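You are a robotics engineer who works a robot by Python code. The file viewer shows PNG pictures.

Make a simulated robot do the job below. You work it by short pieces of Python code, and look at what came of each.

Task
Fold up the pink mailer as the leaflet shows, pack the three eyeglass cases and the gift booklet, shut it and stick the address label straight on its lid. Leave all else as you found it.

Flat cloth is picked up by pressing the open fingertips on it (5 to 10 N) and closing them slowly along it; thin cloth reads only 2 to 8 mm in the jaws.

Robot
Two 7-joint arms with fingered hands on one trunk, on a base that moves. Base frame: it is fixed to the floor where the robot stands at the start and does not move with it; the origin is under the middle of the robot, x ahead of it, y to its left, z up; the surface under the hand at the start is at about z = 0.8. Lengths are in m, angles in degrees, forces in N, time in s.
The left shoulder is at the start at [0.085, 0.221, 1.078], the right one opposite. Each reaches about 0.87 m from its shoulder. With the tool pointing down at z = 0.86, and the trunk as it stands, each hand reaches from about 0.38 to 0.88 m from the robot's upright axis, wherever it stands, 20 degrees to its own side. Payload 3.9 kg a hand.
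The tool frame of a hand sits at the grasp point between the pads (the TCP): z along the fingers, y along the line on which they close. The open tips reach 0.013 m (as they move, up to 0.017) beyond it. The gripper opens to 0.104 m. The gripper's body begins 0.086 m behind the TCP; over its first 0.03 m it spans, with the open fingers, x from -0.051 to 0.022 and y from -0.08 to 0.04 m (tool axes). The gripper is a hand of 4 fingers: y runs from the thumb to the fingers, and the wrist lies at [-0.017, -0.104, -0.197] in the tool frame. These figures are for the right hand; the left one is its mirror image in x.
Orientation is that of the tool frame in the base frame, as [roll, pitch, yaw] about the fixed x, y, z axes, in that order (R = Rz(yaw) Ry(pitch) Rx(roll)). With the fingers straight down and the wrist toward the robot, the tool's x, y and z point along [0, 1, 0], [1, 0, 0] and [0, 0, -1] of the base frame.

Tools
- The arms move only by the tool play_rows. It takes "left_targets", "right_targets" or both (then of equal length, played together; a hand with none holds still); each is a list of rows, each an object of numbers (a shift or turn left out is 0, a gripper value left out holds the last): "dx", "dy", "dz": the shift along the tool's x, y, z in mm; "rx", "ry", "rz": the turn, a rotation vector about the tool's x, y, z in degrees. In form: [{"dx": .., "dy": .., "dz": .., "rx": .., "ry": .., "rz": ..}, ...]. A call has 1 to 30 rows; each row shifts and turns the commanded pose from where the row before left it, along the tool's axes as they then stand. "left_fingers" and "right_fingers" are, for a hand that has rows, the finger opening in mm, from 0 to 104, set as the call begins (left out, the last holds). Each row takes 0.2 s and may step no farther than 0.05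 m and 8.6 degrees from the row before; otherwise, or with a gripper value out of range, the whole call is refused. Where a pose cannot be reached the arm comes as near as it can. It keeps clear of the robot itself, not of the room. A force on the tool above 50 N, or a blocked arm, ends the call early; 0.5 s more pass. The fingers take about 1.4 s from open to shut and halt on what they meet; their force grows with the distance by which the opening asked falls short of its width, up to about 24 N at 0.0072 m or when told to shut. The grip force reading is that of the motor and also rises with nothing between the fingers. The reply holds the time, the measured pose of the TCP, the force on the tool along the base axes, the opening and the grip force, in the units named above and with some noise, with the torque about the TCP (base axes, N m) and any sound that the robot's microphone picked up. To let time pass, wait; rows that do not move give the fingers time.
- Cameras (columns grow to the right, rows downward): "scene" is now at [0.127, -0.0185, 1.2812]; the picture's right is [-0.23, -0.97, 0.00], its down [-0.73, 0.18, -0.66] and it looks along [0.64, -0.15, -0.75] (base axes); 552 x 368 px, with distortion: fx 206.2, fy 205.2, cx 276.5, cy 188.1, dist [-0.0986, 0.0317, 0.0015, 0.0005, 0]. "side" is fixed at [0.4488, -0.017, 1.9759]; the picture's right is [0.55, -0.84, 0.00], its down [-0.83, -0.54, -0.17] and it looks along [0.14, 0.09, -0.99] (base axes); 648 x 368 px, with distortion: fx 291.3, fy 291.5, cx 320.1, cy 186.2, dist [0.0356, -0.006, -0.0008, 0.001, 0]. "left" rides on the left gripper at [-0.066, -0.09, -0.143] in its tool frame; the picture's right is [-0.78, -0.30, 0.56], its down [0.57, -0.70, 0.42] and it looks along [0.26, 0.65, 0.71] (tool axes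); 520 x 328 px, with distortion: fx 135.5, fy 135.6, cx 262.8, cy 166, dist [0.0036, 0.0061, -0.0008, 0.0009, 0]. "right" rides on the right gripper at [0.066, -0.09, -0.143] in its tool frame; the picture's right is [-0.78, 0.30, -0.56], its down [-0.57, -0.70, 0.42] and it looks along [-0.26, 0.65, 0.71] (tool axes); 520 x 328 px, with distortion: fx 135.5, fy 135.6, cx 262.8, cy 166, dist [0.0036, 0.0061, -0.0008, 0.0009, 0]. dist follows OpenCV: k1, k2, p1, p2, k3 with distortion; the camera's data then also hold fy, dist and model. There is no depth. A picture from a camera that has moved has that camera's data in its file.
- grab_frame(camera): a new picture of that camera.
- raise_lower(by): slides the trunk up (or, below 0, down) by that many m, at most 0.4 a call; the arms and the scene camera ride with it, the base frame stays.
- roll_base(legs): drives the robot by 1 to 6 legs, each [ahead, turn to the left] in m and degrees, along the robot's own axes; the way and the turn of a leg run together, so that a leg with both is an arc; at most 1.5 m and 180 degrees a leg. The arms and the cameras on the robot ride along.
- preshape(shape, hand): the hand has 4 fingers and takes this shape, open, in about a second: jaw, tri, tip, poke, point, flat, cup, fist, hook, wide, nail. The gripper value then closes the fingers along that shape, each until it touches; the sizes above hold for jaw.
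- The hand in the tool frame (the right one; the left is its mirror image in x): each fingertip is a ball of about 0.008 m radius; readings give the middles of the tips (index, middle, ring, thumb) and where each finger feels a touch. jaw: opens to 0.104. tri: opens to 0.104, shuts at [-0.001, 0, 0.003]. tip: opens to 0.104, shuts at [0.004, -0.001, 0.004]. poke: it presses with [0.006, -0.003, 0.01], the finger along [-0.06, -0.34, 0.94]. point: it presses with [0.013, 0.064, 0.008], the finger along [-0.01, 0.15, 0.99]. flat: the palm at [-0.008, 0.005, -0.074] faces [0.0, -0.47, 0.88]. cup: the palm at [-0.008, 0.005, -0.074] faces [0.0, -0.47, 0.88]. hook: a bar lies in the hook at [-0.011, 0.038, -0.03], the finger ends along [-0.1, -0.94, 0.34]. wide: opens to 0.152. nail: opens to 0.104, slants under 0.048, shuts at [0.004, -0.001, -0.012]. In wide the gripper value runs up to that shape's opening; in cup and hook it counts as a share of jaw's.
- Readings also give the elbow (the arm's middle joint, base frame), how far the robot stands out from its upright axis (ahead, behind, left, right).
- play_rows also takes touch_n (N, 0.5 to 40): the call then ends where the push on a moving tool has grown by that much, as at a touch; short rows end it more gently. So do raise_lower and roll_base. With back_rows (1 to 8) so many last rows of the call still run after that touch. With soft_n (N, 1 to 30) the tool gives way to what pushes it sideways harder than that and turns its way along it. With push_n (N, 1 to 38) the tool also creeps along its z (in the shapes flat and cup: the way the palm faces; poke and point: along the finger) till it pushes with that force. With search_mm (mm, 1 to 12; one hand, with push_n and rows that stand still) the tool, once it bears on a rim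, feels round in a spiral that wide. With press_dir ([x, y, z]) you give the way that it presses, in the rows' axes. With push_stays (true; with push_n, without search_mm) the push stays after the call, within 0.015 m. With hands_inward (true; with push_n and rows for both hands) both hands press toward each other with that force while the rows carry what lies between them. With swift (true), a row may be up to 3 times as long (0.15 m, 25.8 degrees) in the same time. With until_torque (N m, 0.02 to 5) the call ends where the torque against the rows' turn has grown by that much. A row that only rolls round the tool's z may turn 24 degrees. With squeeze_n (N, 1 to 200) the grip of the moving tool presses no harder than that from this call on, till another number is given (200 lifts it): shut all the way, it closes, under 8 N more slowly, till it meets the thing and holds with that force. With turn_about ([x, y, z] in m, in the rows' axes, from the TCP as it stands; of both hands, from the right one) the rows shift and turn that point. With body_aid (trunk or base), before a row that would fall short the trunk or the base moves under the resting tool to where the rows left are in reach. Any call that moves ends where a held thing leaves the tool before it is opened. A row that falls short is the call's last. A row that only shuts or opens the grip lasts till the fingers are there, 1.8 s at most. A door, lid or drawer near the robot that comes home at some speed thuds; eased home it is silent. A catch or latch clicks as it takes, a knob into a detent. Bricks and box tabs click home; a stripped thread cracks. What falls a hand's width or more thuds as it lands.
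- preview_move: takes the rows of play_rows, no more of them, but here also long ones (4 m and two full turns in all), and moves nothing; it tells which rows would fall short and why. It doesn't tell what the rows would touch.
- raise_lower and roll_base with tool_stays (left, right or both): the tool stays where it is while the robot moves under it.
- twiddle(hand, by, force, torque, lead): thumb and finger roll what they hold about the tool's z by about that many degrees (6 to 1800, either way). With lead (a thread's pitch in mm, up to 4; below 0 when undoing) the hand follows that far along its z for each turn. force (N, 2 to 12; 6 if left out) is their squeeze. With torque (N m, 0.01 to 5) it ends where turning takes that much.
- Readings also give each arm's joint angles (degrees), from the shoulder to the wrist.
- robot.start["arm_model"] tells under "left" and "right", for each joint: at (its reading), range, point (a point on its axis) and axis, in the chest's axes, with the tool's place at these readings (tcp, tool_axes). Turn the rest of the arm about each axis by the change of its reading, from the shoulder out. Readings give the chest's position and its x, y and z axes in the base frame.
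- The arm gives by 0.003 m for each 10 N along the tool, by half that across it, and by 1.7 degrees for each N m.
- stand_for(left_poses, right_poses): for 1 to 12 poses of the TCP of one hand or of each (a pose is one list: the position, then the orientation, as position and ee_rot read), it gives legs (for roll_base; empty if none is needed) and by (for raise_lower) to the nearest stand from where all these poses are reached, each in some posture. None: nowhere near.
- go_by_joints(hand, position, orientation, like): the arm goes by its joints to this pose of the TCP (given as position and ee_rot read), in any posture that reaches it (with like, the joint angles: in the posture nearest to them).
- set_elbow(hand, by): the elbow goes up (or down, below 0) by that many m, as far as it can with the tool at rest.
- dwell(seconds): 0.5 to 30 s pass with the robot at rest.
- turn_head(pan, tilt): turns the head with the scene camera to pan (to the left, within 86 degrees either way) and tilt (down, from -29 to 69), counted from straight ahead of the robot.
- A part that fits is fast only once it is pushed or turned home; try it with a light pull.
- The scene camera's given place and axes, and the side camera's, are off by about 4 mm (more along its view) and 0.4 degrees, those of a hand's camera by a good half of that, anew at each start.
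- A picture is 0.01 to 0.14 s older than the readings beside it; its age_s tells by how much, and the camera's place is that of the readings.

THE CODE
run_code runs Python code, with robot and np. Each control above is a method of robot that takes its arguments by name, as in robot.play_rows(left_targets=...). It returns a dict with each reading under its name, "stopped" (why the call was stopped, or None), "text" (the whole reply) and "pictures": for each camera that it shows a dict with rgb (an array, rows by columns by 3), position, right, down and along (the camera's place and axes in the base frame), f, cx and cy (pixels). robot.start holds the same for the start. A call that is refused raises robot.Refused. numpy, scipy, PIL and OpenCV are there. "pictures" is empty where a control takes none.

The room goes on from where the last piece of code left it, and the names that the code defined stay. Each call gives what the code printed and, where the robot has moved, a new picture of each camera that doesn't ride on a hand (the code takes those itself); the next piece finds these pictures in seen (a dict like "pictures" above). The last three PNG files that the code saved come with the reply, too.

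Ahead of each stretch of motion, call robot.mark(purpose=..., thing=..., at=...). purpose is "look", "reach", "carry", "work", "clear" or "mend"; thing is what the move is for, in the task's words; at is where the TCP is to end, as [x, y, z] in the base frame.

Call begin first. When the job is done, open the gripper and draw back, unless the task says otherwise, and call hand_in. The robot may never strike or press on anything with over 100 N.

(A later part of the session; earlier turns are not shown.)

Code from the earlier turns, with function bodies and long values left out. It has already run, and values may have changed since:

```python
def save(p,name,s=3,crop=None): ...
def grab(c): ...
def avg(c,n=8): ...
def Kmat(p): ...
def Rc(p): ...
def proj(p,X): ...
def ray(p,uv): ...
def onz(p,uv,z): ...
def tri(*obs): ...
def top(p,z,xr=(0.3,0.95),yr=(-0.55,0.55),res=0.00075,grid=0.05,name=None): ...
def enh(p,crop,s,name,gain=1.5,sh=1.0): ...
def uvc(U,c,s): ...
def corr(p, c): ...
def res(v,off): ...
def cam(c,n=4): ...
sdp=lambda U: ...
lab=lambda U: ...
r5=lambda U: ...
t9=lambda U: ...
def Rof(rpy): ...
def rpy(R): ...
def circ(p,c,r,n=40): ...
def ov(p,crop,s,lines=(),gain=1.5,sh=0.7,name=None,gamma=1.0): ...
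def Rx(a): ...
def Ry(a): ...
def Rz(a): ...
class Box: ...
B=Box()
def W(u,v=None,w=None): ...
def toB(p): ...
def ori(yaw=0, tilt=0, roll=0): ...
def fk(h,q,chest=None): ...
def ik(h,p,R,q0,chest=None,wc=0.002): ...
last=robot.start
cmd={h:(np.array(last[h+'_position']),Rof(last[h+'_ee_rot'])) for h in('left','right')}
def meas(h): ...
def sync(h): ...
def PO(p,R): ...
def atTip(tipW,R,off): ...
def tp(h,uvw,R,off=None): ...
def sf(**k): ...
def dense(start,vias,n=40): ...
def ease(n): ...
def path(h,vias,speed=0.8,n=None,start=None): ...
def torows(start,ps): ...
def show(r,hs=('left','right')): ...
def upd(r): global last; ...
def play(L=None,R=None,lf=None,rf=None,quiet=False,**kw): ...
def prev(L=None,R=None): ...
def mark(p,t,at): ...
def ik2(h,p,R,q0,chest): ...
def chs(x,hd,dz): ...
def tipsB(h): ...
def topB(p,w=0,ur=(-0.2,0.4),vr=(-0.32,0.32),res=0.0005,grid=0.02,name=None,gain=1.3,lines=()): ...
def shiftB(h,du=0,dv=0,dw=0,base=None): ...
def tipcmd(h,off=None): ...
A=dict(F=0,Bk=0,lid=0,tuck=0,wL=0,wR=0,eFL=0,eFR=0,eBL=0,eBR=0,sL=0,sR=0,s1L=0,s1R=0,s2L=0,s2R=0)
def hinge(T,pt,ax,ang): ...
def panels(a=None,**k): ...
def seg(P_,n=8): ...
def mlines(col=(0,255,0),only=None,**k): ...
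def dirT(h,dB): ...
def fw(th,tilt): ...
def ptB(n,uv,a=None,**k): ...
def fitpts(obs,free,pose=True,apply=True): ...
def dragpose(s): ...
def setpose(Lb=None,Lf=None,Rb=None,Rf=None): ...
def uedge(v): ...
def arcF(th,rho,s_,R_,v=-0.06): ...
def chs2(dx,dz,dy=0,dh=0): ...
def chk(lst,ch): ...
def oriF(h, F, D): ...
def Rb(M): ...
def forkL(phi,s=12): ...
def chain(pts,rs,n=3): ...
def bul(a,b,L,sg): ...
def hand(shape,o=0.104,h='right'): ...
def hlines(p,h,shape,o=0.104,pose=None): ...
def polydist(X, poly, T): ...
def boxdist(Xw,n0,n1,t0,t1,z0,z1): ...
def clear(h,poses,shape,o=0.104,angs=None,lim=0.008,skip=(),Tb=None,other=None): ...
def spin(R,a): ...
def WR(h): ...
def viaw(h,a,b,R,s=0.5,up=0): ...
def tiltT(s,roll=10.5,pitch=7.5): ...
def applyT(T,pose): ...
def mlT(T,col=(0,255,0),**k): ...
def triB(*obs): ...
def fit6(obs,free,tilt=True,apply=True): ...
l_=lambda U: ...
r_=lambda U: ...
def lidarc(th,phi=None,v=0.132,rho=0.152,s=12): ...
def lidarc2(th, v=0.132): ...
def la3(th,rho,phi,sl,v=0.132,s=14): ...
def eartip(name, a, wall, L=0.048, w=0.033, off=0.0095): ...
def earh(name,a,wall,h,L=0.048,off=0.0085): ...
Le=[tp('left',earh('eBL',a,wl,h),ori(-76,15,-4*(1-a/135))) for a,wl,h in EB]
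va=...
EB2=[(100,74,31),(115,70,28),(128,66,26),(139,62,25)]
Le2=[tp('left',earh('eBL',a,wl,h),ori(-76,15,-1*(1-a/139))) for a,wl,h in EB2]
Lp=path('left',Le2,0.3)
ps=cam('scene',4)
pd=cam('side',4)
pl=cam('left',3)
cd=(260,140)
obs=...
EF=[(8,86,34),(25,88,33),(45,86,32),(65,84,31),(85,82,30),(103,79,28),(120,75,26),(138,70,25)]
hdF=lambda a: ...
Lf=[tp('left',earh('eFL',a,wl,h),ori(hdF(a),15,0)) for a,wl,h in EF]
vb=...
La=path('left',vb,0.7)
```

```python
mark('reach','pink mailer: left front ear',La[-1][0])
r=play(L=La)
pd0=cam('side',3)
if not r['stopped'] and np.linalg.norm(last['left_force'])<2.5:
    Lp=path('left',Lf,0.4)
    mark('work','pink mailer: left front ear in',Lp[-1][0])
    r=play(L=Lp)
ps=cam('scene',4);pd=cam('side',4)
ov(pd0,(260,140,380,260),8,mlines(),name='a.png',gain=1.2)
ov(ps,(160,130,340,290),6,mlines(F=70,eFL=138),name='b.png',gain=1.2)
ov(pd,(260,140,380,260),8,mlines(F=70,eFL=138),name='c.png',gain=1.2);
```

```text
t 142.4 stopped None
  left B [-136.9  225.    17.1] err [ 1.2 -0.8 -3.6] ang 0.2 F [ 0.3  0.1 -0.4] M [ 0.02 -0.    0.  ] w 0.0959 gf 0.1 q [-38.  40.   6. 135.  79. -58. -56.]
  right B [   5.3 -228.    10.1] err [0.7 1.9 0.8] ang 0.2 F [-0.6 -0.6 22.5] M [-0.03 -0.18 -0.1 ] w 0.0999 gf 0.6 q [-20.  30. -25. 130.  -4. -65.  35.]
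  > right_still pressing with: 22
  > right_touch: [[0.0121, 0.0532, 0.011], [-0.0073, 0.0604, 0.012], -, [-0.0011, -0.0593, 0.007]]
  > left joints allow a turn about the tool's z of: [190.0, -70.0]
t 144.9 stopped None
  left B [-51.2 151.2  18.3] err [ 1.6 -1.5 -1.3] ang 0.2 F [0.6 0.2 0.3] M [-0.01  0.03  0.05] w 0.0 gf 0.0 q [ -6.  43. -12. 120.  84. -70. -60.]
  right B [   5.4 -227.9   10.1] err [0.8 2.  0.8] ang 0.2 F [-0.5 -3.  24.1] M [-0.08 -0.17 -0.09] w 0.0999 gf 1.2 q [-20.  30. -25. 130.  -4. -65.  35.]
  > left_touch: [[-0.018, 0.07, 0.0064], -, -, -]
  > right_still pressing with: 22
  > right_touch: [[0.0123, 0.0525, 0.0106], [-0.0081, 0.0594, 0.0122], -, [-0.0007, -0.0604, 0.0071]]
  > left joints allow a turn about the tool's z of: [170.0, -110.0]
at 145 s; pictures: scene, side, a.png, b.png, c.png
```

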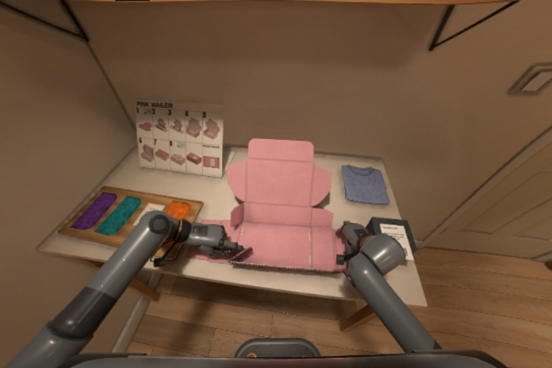

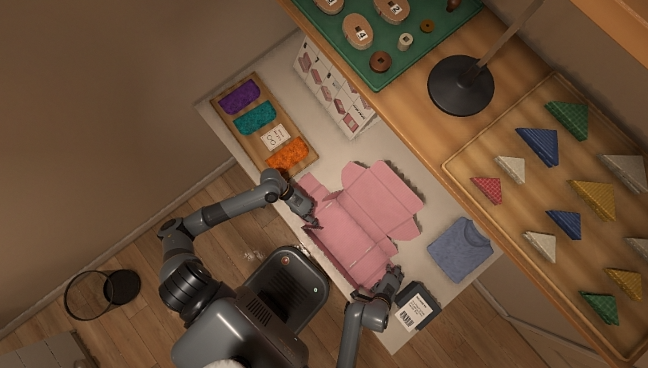

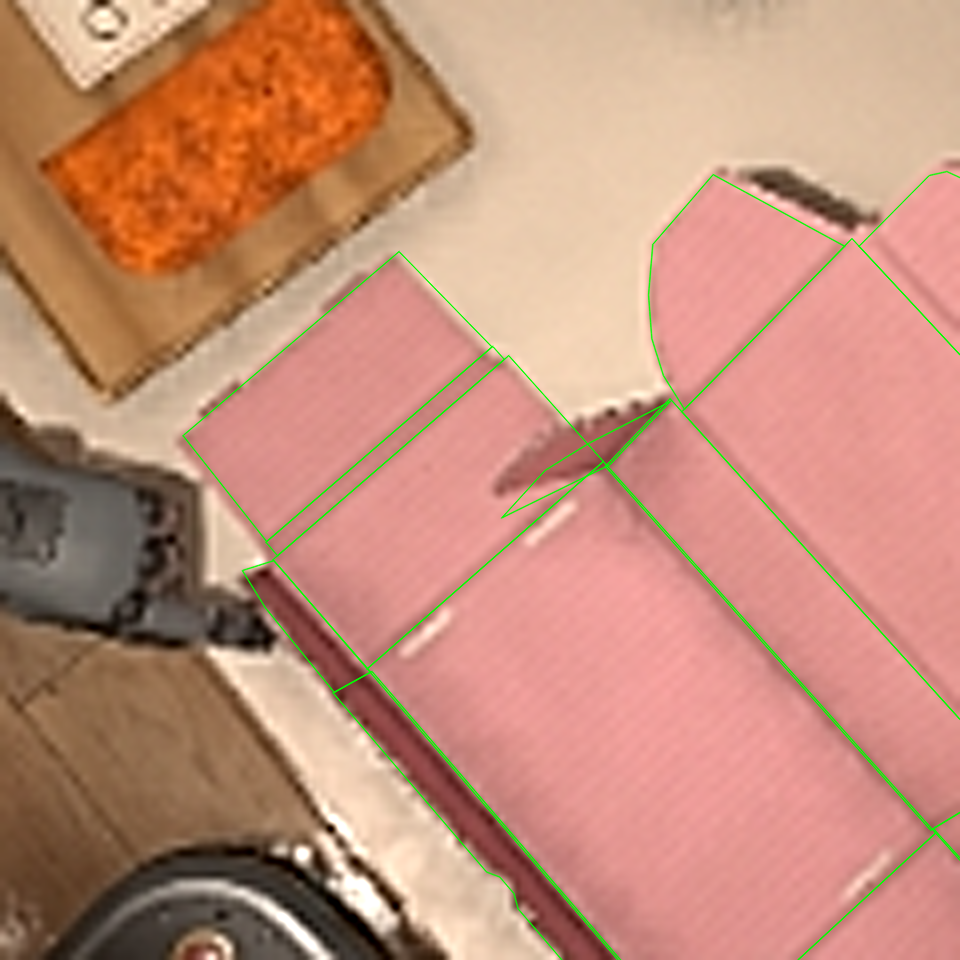

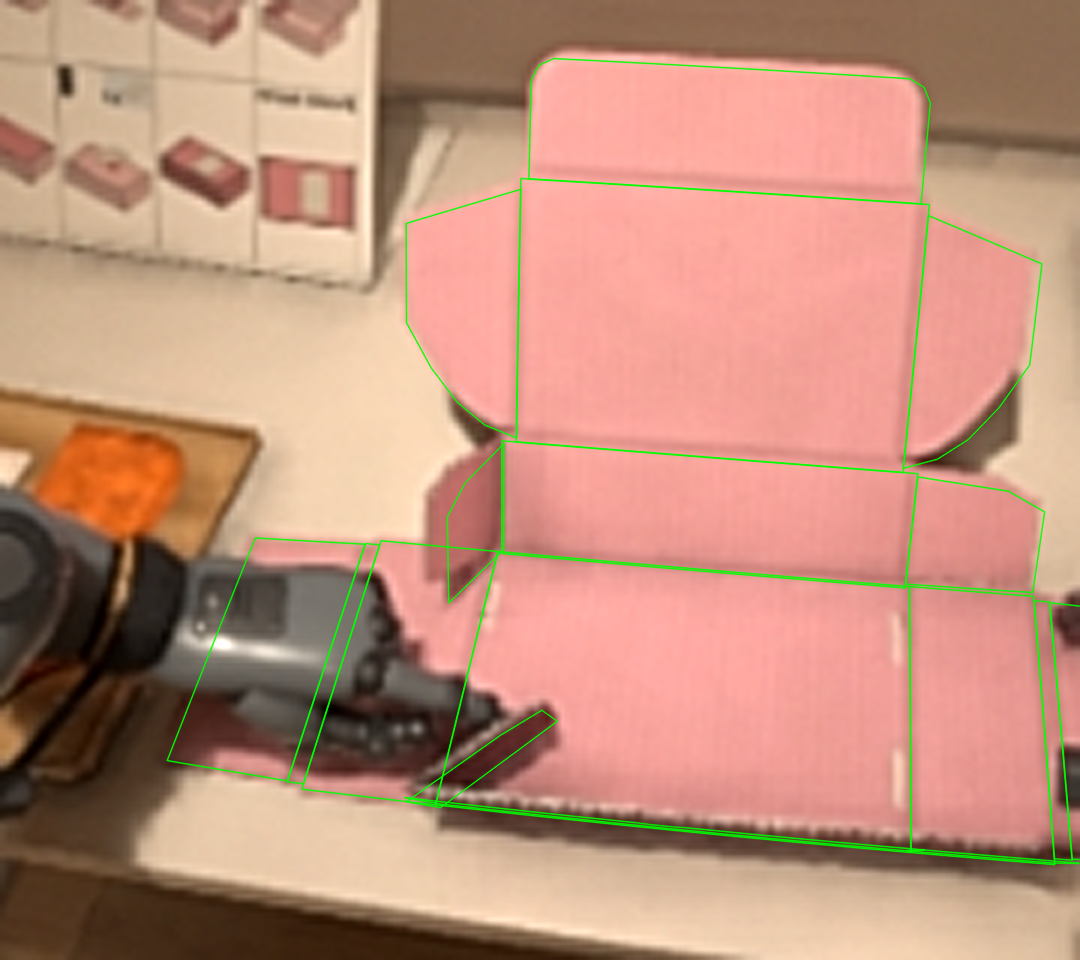

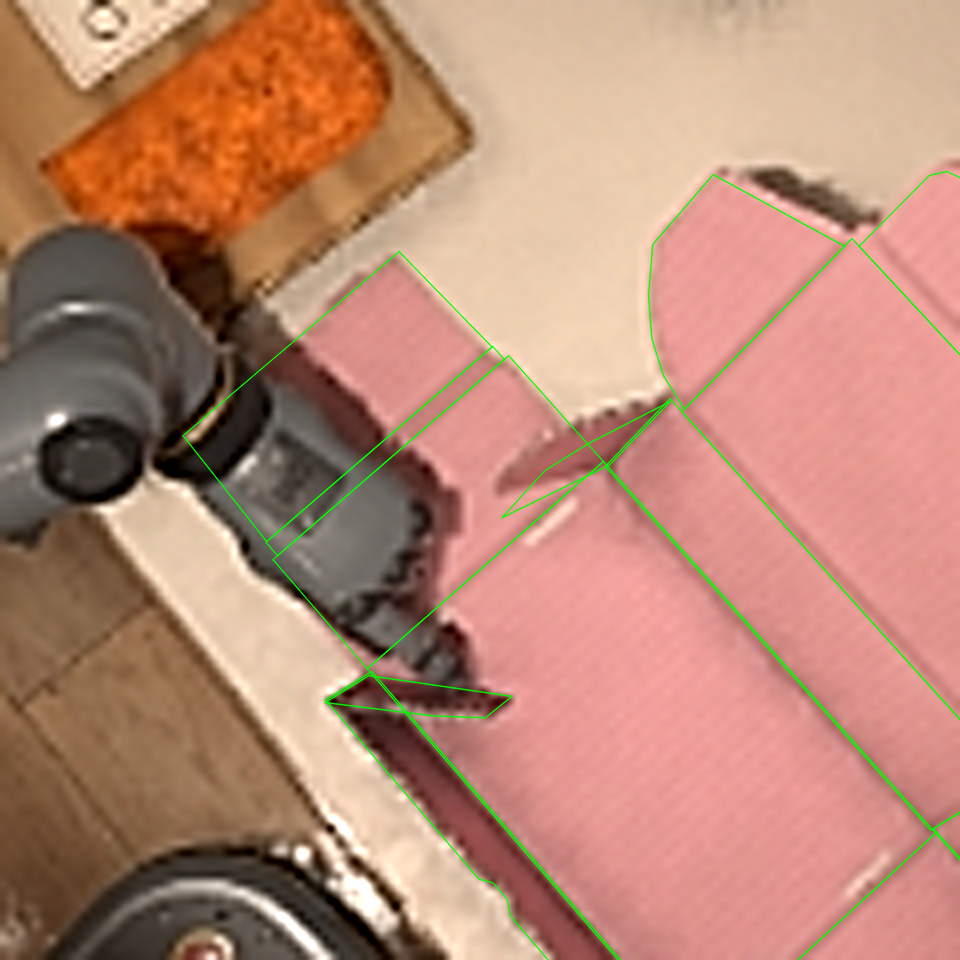

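```python
A.update(eBL=68)
EF2=[(148,67,25),(156,65,25),(162,63,25)]
Lf2=[tp('left',earh('eFL',a,wl,h),ori(hd,15,0)) for (a,wl,h),hd in zip(EF2,(-82,-88,-92))]
print([np.round(earh('eFL',a,wl,h)*1000) for a,wl,h in EF2])
clear('left',Lf2,'point',angs=[dict(F=wl,eFL=a) for a,wl,h in EF2],lim=0.008)
Lp=path('left',Lf2,0.7)
mark('work','pink mailer: left front ear in',Lp[-1][0])
r=play(L=Lp)
ps=cam('scene',4);pd=cam('side',4)
ov(ps,(160,130,340,290),6,mlines(F=64,eFL=160),name='b.png',gain=1.2)
ov(pd,(260,140,380,260),8,mlines(F=64,eFL=160),name='c.png',gain=1.2);
```

```text
[array([-58.,  84.,  35.]), array([-64.,  80.,  34.]), array([-69.,  77.,  32.])]
    left ('index', 'eFL') [(0, 1), (1, 1), (2, 1)]
t 146.2 stopped None
  left B [-52.8 137.6  13.7] err [ 1.1  0.1 -2.2] ang 0.2 F [ 0.7 -0.6  0.4] M [0.01 0.03 0.06] w 0.0 gf 0.1 q [  3.  43. -17. 113.  90. -79. -70.]
  right B [   5.3 -227.9   10.1] err [0.7 2.  0.8] ang 0.2 F [-0.7 -1.6 22.8] M [-0.13 -0.14 -0.1 ] w 0.0999 gf 0.0 q [-20.  30. -25. 130.  -4. -65.  35.]
  > left_touch: [[-0.0181, 0.0681, 0.0058], -, -, -]
  > right_still pressing with: 22
  > right_touch: [[0.0122, 0.0534, 0.0108], [-0.0093, 0.0603, 0.0113], -, [-0.0011, -0.0602, 0.0065]]
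  > left joints allow a turn about the tool's z of: [150.0, -140.0]
at 146 s; pictures: scene, side, b.png, c.png
```

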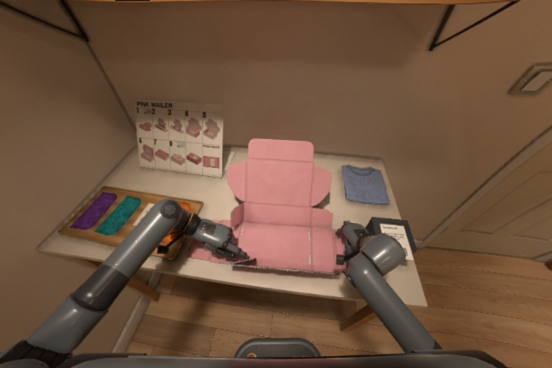

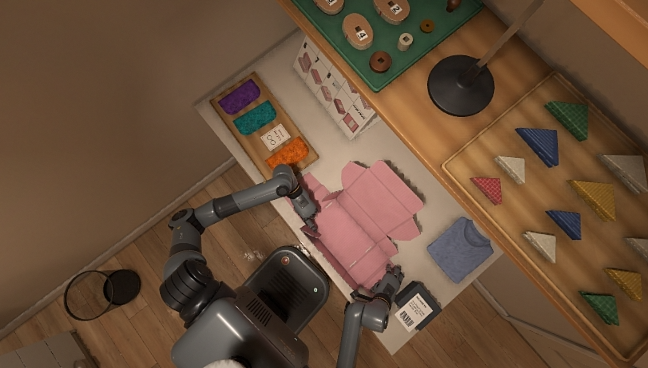

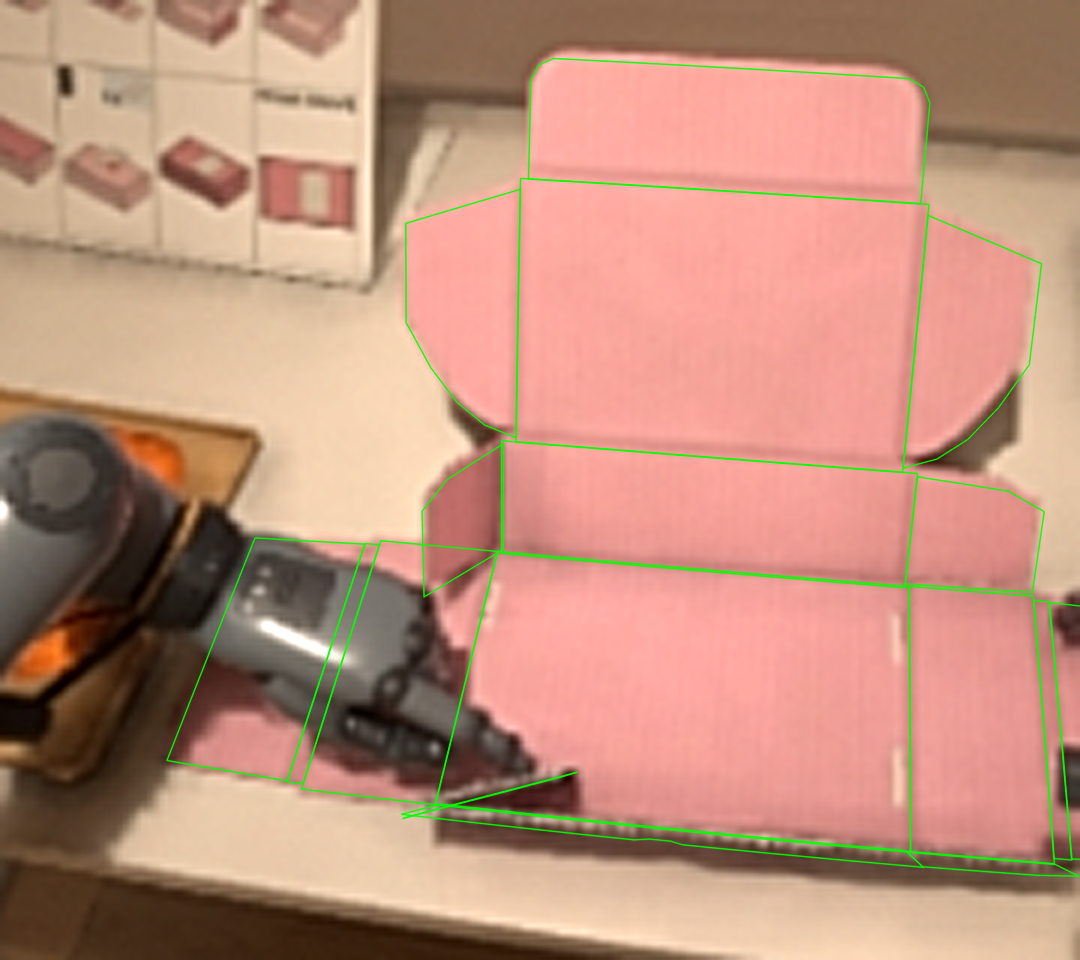

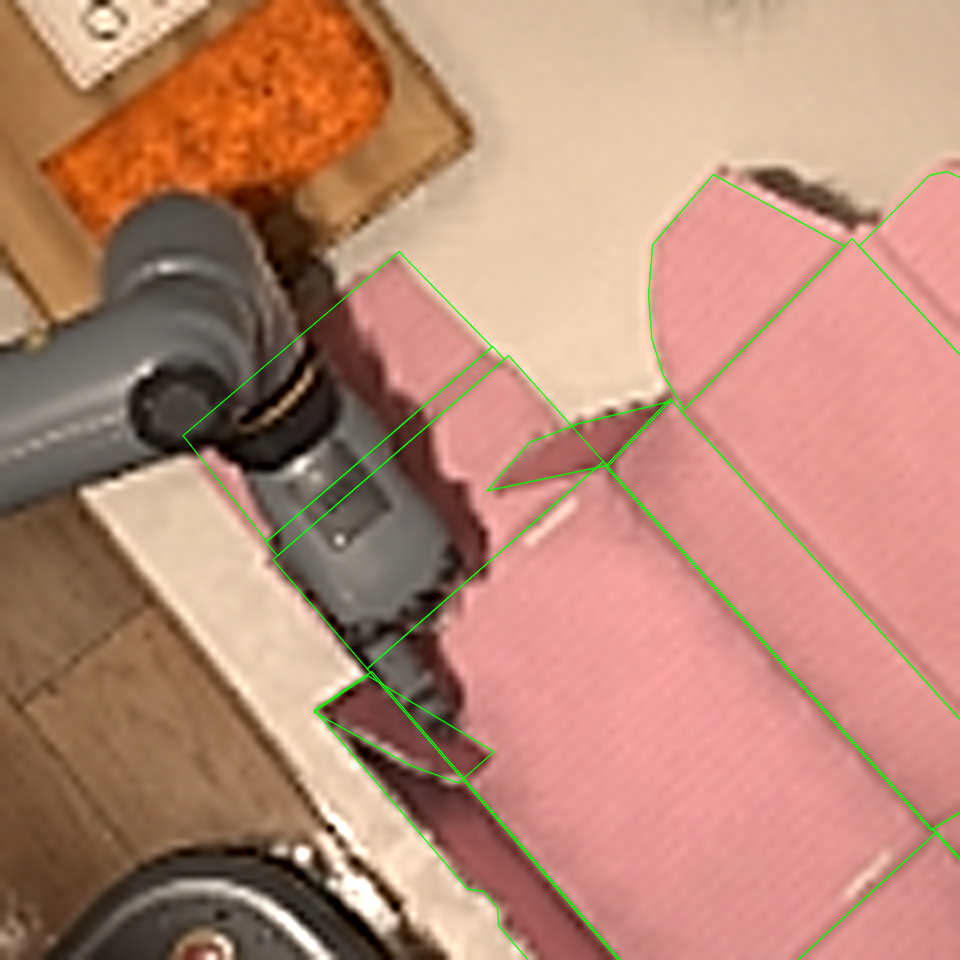

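```python
A.update(F=73,eFL=82,eBL=69)
ch=chs2(0,0);print(ch[0],toB(ch[0]), 'heading',np.degrees(np.arctan2(ch[1][1,0],ch[1][0,0]))-B.yaw)
def pinchF(Fa,v0,h=50,hd=0,tilt=None):
    p=ptB('F',(-79-h,v0*1000,-1),F=Fa); t=(90-Fa) if tilt is None else tilt
    return (W(p),ori(hd,t if hd==0 else -t))
for dx,dz in[(0,0),(-0.04,0),(0,0.04),(-0.04,-0.03)]:
    print('dx,dz',dx,dz)
    ch=chs2(dx,dz)
    chk([('t16','left',pinchF(73,0.03)),('t8','left',pinchF(73,0.03,tilt=8)),('t0','left',pinchF(90,0.03)),('v60 t8','left',pinchF(73,0.06,tilt=8)),('lift','left',shiftB('left',0.008,0,0.04,base=pinchF(73,0.03,tilt=2))),
     ('R t8','right',pinchF(73,-0.03,tilt=8)),('eBR','right',tp('right',(0.124,-0.171,0.037),ori(76,15,4))),('eFR','right',tp('right',(-0.111,-0.17,0.037),ori(52,15))),
     ('lock','right',(W(-0.02,-0.118,0.04),ori(90,0))),('top','right',(W(-0.04,-0.18,0.085),ori(90,35))),('flat','right',(W(-0.03,-0.35,0.01),ori(90,8)))],ch)
```

```text
[ 0.0683 -0.0136  1.2128] [-0.4422 -0.0545  0.4098] heading 6.105515854566336
dx,dz 0 0
   t16 left [-15.  34. -61. 131. -45. -66.  64.] 0.0 el [ 0.    0.36 -0.25] wr [ 0.2   0.08 -0.21]
   t8 left [ -8.  33. -61. 134. -30. -77.  60.] 0.0 el [ 0.04  0.36 -0.26] wr [ 0.23  0.08 -0.18]
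   t0 left [  1.  33. -60. 134. -15. -87.  59.] 0.0 el [ 0.09  0.36 -0.26] wr [ 0.27  0.07 -0.16]
   v60 t8 left [-16.  33. -54. 136. -29. -72.  54.] 0.0 el [ 0.    0.36 -0.25] wr [ 0.23  0.11 -0.18]
   lift left [  2.  32. -60. 140. -16. -92.  58.] 0.0 el [ 0.1   0.36 -0.26] wr [ 0.25  0.07 -0.13]
   R t8 right [ 14.  32. -79. 129. -26. -99.  87.] 0.0 el [ 0.15 -0.35 -0.25] wr [ 0.22 -0.02 -0.18]
   eBR right [ 15.  49. -17.  92.  97. -65. -60.] 0.0 el [ 0.17 -0.43 -0.18] wr [ 0.51 -0.39 -0.23]
   eFR right [-50.  73. -13. 129. -60.   9.  92.] 0.0 el [-0.06 -0.48 -0.05] wr [ 0.19 -0.32 -0.23]
   lock right [ 17.  59. -40. 128.  72. -60. -32.] 0.0 el [ 0.16 -0.46 -0.15] wr [ 0.42 -0.21 -0.17]
   top right [-13.  45.   0. 121. 113. -71. -73.] 0.0 el [ 0.04 -0.43 -0.2 ] wr [ 0.38 -0.37 -0.22]
   flat right [-15.  66.  -3. 110. 107. -69. -80.] 0.0 el [ 0.04 -0.49 -0.12] wr [ 0.38 -0.47 -0.22]
dx,dz -0.04 0
   t16 left [ -8.  33. -59. 128. -37. -68.  64.] 0.0 el [ 0.04  0.36 -0.26] wr [ 0.24  0.08 -0.21]
   t8 left [ -1.  33. -59. 131. -23. -78.  60.] 0.0 el [ 0.08  0.36 -0.26] wr [ 0.27  0.08 -0.18]
   t0 left [  8.  33. -57. 130.  -8. -86.  60.] 0.0 el [ 0.13  0.36 -0.25] wr [ 0.31  0.07 -0.16]
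   v60 t8 left [ -8.  33. -52. 133. -22. -73.  54.] 0.0 el [ 0.04  0.36 -0.26] wr [ 0.27  0.11 -0.18]
   lift left [  9.  33. -57. 135.  -8. -91.  59.] 0.0 el [ 0.13  0.36 -0.25] wr [ 0.29  0.07 -0.13]
   R t8 right [ 22.  33. -78. 126. -18. -97.  89.] 0.0 el [ 0.19 -0.35 -0.23] wr [ 0.26 -0.02 -0.18]
   eBR right [ 23.  45. -20.  82.  97. -67. -63.] 0.0 el [ 0.21 -0.41 -0.18] wr [ 0.55 -0.39 -0.23]
   eFR right [-36.  79. -22. 126. -53.   5.  94.] 0.0 el [-0.01 -0.5  -0.05] wr [ 0.23 -0.32 -0.23]
   lock right [ 27.  60. -47. 120.  79. -56. -34.] 0.0 el [ 0.2  -0.45 -0.13] wr [ 0.46 -0.21 -0.17]
   top right [ -5.  44.  -2. 114. 112. -72. -72.] 0.0 el [ 0.07 -0.42 -0.21] wr [ 0.42 -0.37 -0.22]
   flat right [ -5.  65.  -9. 103. 107. -71. -80.] 0.0 el [ 0.08 -0.48 -0.13] wr [ 0.42 -0.47 -0.22]
dx,dz 0 0.04
   t16 left [-16.  34. -61. 125. -47. -61.  70.] 0.0 el [ 0.    0.36 -0.25] wr [ 0.2   0.08 -0.25]
   t8 left [-10.  33. -61. 128. -33. -71.  63.] 0.0 el [ 0.03  0.36 -0.25] wr [ 0.23  0.08 -0.22]
   t0 left [ -1.  33. -60. 128. -17. -80.  61.] 0.0 el [ 0.08  0.36 -0.26] wr [ 0.27  0.07 -0.2 ]
   v60 t8 left [-17.  33. -54. 130. -31. -65.  57.] 0.0 el [-0.    0.36 -0.25] wr [ 0.23  0.11 -0.22]
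   lift left [ -2.  33. -60. 134. -19. -84.  59.] 0.0 el [ 0.08  0.36 -0.26] wr [ 0.25  0.07 -0.17]
   R t8 right [ 12.  32. -80. 123. -28. -93.  89.] 0.0 el [ 0.14 -0.35 -0.25] wr [ 0.22 -0.02 -0.22]
   eBR right [ 15.  44. -18.  86.  95. -65. -65.] 0.0 el [ 0.17 -0.41 -0.2 ] wr [ 0.51 -0.39 -0.27]
   eFR right [-43.  69. -23. 123. -51.   7.  78.] 0.0 el [-0.05 -0.48 -0.08] wr [ 0.19 -0.32 -0.27]
   lock right [ 16.  57. -45. 123.  70. -56. -35.] 0.0 el [ 0.16 -0.45 -0.16] wr [ 0.42 -0.21 -0.21]
   top right [-13.  43.  -3. 115. 111. -71. -78.] 0.0 el [ 0.04 -0.42 -0.21] wr [ 0.38 -0.37 -0.26]
   flat right [-12.  63.  -8. 105. 105. -68. -84.] 0.0 el [ 0.05 -0.48 -0.13] wr [ 0.38 -0.47 -0.26]
dx,dz -0.04 -0.03
   t16 left [ -6.  33. -59. 133. -35. -72.  61.] 0.0 el [ 0.05  0.36 -0.26] wr [ 0.24  0.08 -0.18]
   t8 left [  1.  33. -58. 135. -21. -83.  59.] 0.0 el [ 0.09  0.36 -0.26] wr [ 0.27  0.08 -0.15]
   t0 left [ 11.  33. -56. 133.  -5. -91.  60.] 0.0 el [ 0.14  0.36 -0.25] wr [ 0.31  0.07 -0.13]
   v60 t8 left [ -6.  32. -51. 137. -20. -78.  52.] 0.0 el [ 0.06  0.36 -0.26] wr [ 0.27  0.11 -0.15]
   lift left [ 13.  33. -56. 139.  -5. -96.  60.] 0.0 el [ 0.15  0.36 -0.25] wr [ 0.29  0.07 -0.1 ]
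   R t8 right [  25.   34.  -77.  130.  -14. -102.   88.] 0.0 el [ 0.2  -0.35 -0.23] wr [ 0.26 -0.02 -0.15]
   eBR right [ 24.  48. -19.  86.  98. -68. -59.] 0.0 el [ 0.2  -0.42 -0.17] wr [ 0.55 -0.39 -0.2 ]
   eFR right [-42.  83. -13. 130. -57.   6. 102.] 0.0 el [-0.01 -0.5  -0.03] wr [ 0.23 -0.32 -0.2 ]
   lock right [ 28.  62. -44. 123.  81. -58. -31.] 0.0 el [ 0.2  -0.46 -0.12] wr [ 0.46 -0.21 -0.14]
   top right [ -5.  46.  -0. 117. 113. -72. -68.] 0.0 el [ 0.08 -0.43 -0.2 ] wr [ 0.42 -0.37 -0.19]
   flat right [ -6.  68.  -5. 107. 110. -72. -77.] 0.0 el [ 0.08 -0.49 -0.11] wr [ 0.42 -0.47 -0.19]
at 146 s; pictures: none, as the robot has not moved
```

```python
PL=pinchF(73,0.035,h=48,tilt=7)
print(np.round(toB(PL[0])*1000))
above=(PL[0]-PL[1][:,2]*0.055,PL[1])
vv=[tp('left',(-0.050,0.094,0.043),ori(-84,15)),tp('left',(-0.034,0.116,0.068),ori(-74,13)),tp('left',(-0.028,0.114,0.108),ori(-60,10)),(W(-0.088,0.095,0.112),ori(-28,7)),above]
Lp=path('left',vv,0.95);print(len(Lp))
clear('left',Lp,'point',angs=[dict(eFL=max(82,158-25*i)) for i in range(len(Lp))],lim=0.008)
clear('left',[above,PL],'jaw',0.04,lim=0.008)
r=prev(L=Lp+[PL])
```

```text
[-93.  35.  45.]
13
    left ('index', 'eFL') [(0, 3), (1, 4), (2, 7)]
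    left clear
left hand would fall short: row 9, 10, 11, 12, 13, 14 (row 9: joint 3, 4 at its end (1 is at the shoulder); short by 0.02 m and 8.0 degrees; another posture of the arm reaches the last pose; with body_aid the robot looks for a place from which the rows are in reach)
left fingertips at the last pose, as now bent (base frame): [[0.487, -0.052, 0.853], [0.42, -0.009, 0.9], [0.421, 0.011, 0.905], [0.45, -0.048, 0.875]]
at 146 s; pictures: scene, side
```

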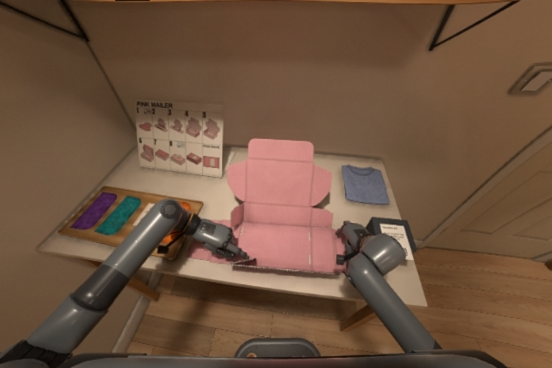

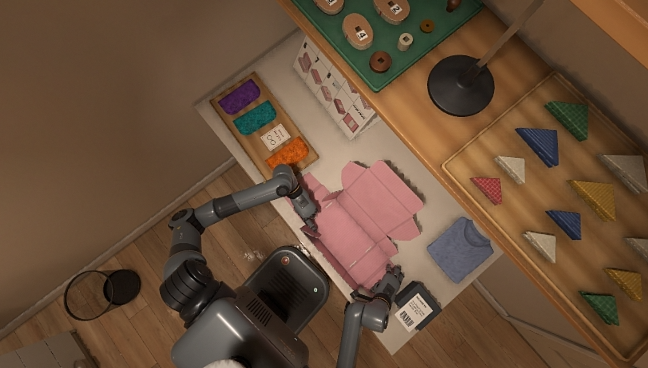

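```python
def ikpath(h,poses,ch,q0=None,verbose=True):
    q=np.array(last[h+'_joint angles'] if q0 is None else q0,float);out=[]
    for p,R in poses:
        q,e=ik2(h,p,R,q,ch);out.append((q.copy(),e))
    if verbose:
        for i,(q,e) in enumerate(out): print('   ',i,np.round(q),round(e,3))
    return out
for dx,dz in[(0,0.06),(-0.04,0.05)]:
    print('dx,dz',dx,dz);ch=chs2(dx,dz)
    ikpath('left',Lp[3::2]+[PL,shiftB('left',0.008,0,0.04,base=PL)],ch)
    print('right')
    Rs=[(W(0,-0.235,0.06),ori(20,3)),(W(0.04,-0.24,0.08),ori(45,8)),tp('right',(0.124,-0.171,0.037),ori(76,15,4)),tp('right',(0.065,-0.08,0.037),ori(80,15)),tp('right',(-0.035,-0.184,0.084),ori(76,13)),tp('right',(-0.111,-0.17,0.037),ori(72,15)),tp('right',(-0.069,-0.077,0.032),ori(92,15)),(W(-0.03,-0.3,0.08),ori(90,8)),(W(-0.03,-0.37,0.01),ori(90,8)),(W(-0.04,-0.18,0.085),ori(90,35)),(W(-0.02,-0.118,0.04),ori(90,0))]
    ikpath('right',Rs,ch)
```

```text
dx,dz 0 0.06
    0 [ -4.  60. -19. 123.  86. -52. -49.] 0.0
    1 [-15.  55. -17. 136.  58. -50. -21.] 0.0
    2 [ 38.  87. -92. 140. -12. -31.  79.] 0.0
    3 [-20.  36. -45. 141. -12. -62.  31.] 0.0
    4 [-13.  33. -58. 135. -29. -73.  54.] 0.0
    5 [-11.  33. -60. 125. -32. -67.  64.] 0.0
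    6 [ -8.  33. -60. 131. -28. -74.  60.] 0.0
right
    0 [  7.  81. -59. 130.  -2. -39.  78.] 0.0
    1 [ 33.  90. -81. 118. -11.  -6.  80.] 0.0
    2 [ 31.  58. -62.  65. -36.  49.  78.] 0.0
    3 [ 29.  59. -65.  82. -45.  35.  84.] 0.0
    4 [  3.  87. -50. 110. -33.  29.  73.] 0.0
    5 [-17.  81. -45. 116. -26.  18.  54.] 0.0
    6 [ 18.  66. -63.  98. -52.  35.  80.] 0.0
    7 [ 12.  90. -54. 101. -37.  46.  70.] 0.0
    8 [ 11.  82. -59.  84. -32.  52.  55.] 0.0
    9 [  9.  74. -56. 100. -19.  49.  52.] 0.0
    10 [ 42.  66. -77. 100. -74.  34. 117.] 0.0
dx,dz -0.04 0.05
    0 [  4.  58. -22. 117.  88. -55. -49.] 0.0
    1 [ -6.  54. -19. 131.  62. -52. -20.] 0.0
    2 [ 44.  85. -90. 137.  -1. -30.  74.] 0.0
    3 [-13.  32. -41. 138.  -5. -66.  28.] 0.0
    4 [ -5.  33. -55. 133. -21. -76.  54.] 0.0
    5 [ -4.  33. -58. 123. -25. -70.  63.] 0.0
    6 [ -1.  33. -57. 128. -21. -76.  60.] 0.0
right
    0 [ 10.  76. -54. 126.   8. -41.  68.] 0.0
    1 [ 34.  86. -75. 119.  27. -12.  44.] 0.0
    2 [ 37.  53. -63.  54. -36.  54.  79.] 0.0
    3 [ 34.  55. -64.  74. -45.  39.  85.] 0.0
    4 [ 13.  84. -55. 104. -34.  32.  78.] 0.0
    5 [ -8.  81. -49. 112. -30.  21.  63.] 0.0
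    6 [ 24.  63. -64.  93. -51.  39.  81.] 0.0
    7 [ 21.  86. -58.  95. -39.  50.  74.] 0.0
    8 [ 18.  79. -61.  78. -34.  56.  59.] 0.0
    9 [ 16.  71. -57.  94. -20.  51.  57.] 0.0
    10 [ 46.  63. -77.  94. -69.  37. 113.] 0.0
at 146 s; pictures: none, as the robot has not moved
```

```python
mark('clear','pink mailer: left front ear',cmd['left'][0]+[0,0,0.06])
r=upd(robot.raise_lower(by=0.06,tool_stays='right')); sync('left'); show(r); sync('right')
ps=cam('scene',4);pd=cam('side',4)
ov(ps,(160,130,380,310),5,mlines(),name='b.png',gain=1.2)
ov(pd,(260,140,420,320),6,mlines(),name='c.png',gain=1.2)
print(tipsB('left'))
```

```text
t 147.7 stopped None
  left B [-53.7 137.9  73.5] err [0. 0. 0.] ang 0.0 F [-0.1 -0.4  0.8] M [ 0.01 -0.02 -0.02] w 0.0961 gf 0.0 q [  2.  42. -16. 114.  90. -80. -70.]
  right B [   5.7 -227.9   10.1] err [1.1 2.  0.8] ang 0.2 F [-2.3 -2.3 24.3] M [-0.04 -0.18 -0.09] w 0.1001 gf 0.4 q [-21.  28. -27. 120.  -7. -55.  36.]
  > right_still pressing with: 22
  > right_touch: [[0.0119, 0.0515, 0.0111], [-0.0095, 0.0603, 0.0122], -, [0.0004, -0.06, 0.0073]]
[[-68.8343  77.3753  89.6793]
 [-42.43   159.1235 125.9446]
 [-23.1141 162.688  129.7564]
 [-73.9971 116.4342 106.2201]]
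at 148 s; pictures: scene, side, b.png, c.png
```

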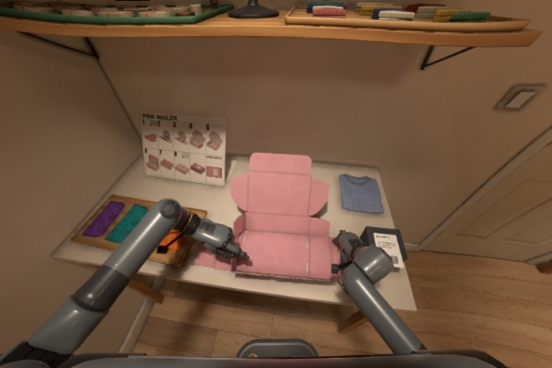

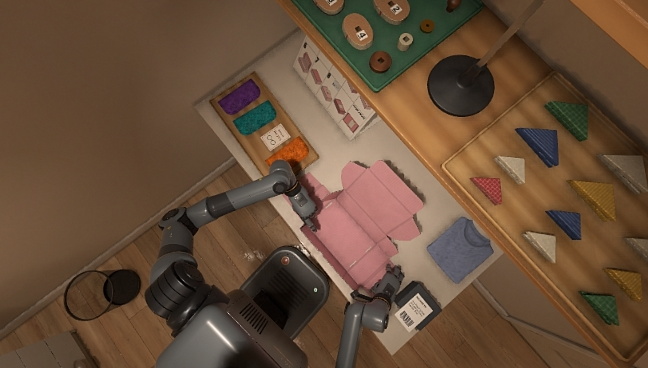

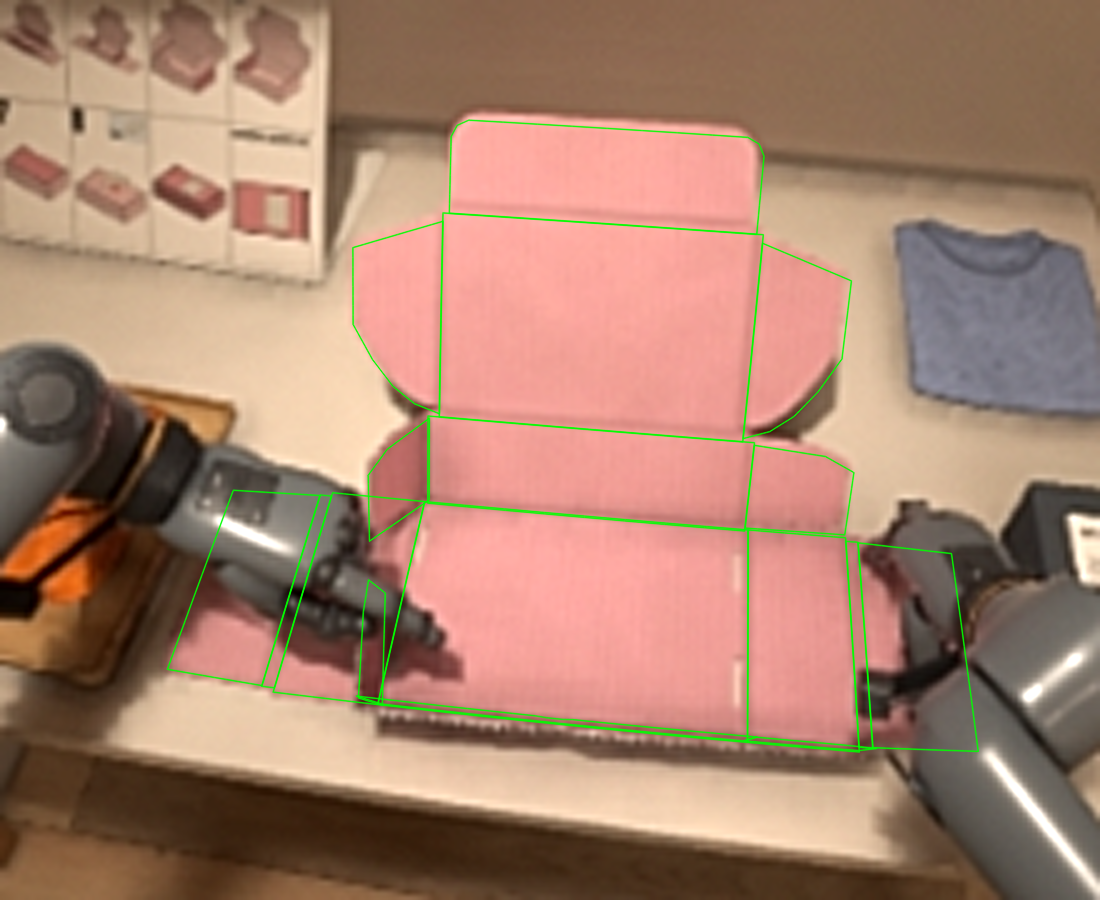

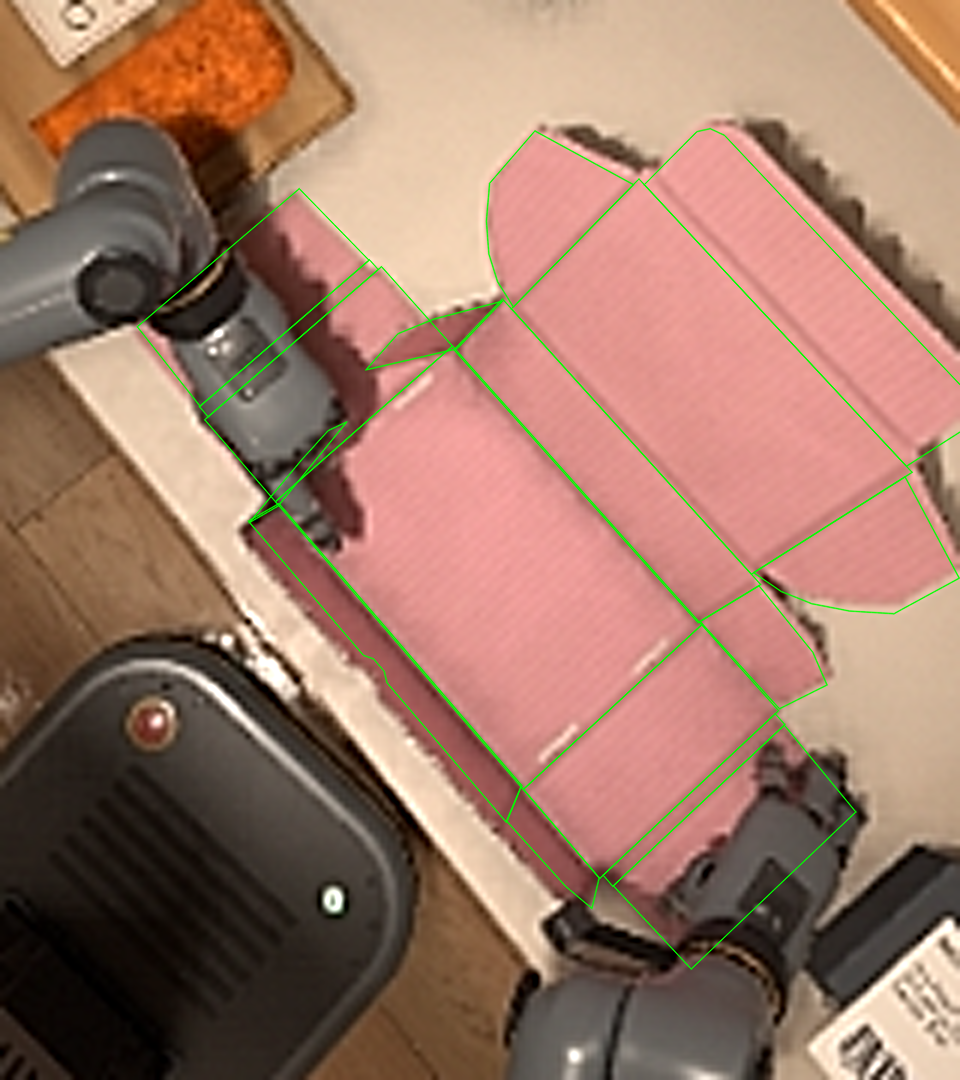

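```python
A.update(F=69,eFL=80)
PL=pinchF(69,0.035,h=48,tilt=7)
print(np.round(toB(PL[0])*1000))
above=(W(-0.101,0.035,0.094),ori(0,4))
for vv in ([(W(-0.052,0.118,0.094),ori(-70,8)),(W(-0.058,0.075,0.098),ori(-40,0)),(W(-0.082,0.045,0.097),ori(-15,0)),above],):
    Lp=path('left',vv,0.95);print(len(Lp))
    clear('left',Lp,'point',lim=0.012)
    r=prev(L=Lp+path('left',[PL],0.5,start=Lp[-1]))
```

```text
[-96.  35.  44.]
14
    left clear
every row is in reach
left fingertips at the last pose, as now bent (base frame): [[0.483, -0.051, 0.855], [0.416, -0.008, 0.903], [0.418, 0.012, 0.907], [0.447, -0.047, 0.877]]
at 148 s; pictures: scene, side
```

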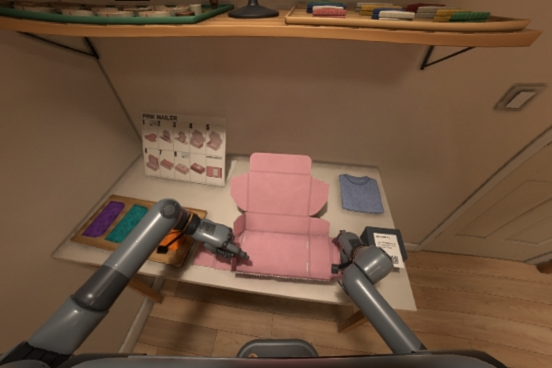

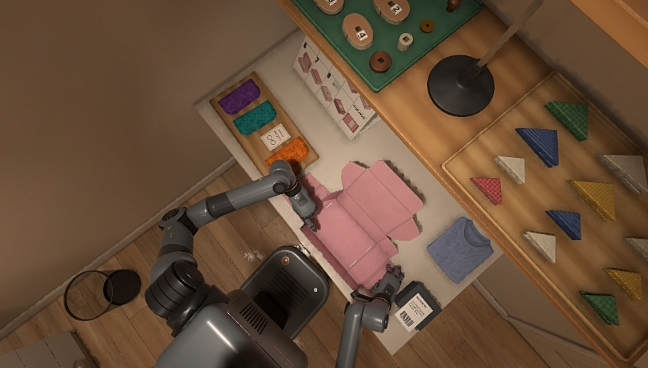

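```python
PL=pinchF(85,0.035,h=48,tilt=2)
mark('reach','pink mailer: front wall',PL[0])
r=play(L=Lp,quiet=True); print(r['stopped'])
r=upd(robot.preshape(shape='jaw',hand='left'))
pre=(W(-0.090,0.035,0.048),PL[1])
Lq=path('left',[(W(-0.097,0.035,0.07),ori(0,3)),pre],0.4)
r=play(L=Lq,lf=56)
pl=cam('left',3);ps=cam('scene',3)
ov(pl,(60,20,460,328),2.5,mlines(),name='a.png',gain=1.2)
ov(ps,(160,130,380,310),5,mlines(),name='b.png',gain=1.2)
print(tipsB('left'))
```

```text
None
t 153.5 stopped None
  left B [-88.4  35.6  48.3] err [1.6 0.6 0.3] ang 0.2 F [ 0.9 -1.  -0.8] M [0.05 0.   0.02] w 0.0612 gf 10.3 q [-24.  14. -48. 124. -31. -66.  38.]
  right B [   5.6 -227.9   10.1] err [-0.1 -0.   0. ] ang 0.1 F [-0.3 -0.3 21.8] M [-0.1  -0.18 -0.05] w 0.1001 gf 0.3 q [-21.  28. -27. 120.  -7. -55.  36.]
  > right_still pressing with: 22
  > right_touch: [[0.0122, 0.0527, 0.0112], [-0.0091, 0.0604, 0.0124], -, [-0.0006, -0.0597, 0.0069]]
  > left joints allow a turn about the tool's z of: [330.0, -30.0]
[[ -52.4564   25.8998   45.2483]
 [ -52.2252   47.2      45.3812]
 [ -52.121    69.2127   49.0092]
 [-128.6425   35.7336   43.9212]]
at 153 s; pictures: scene, side, a.png, b.png
```

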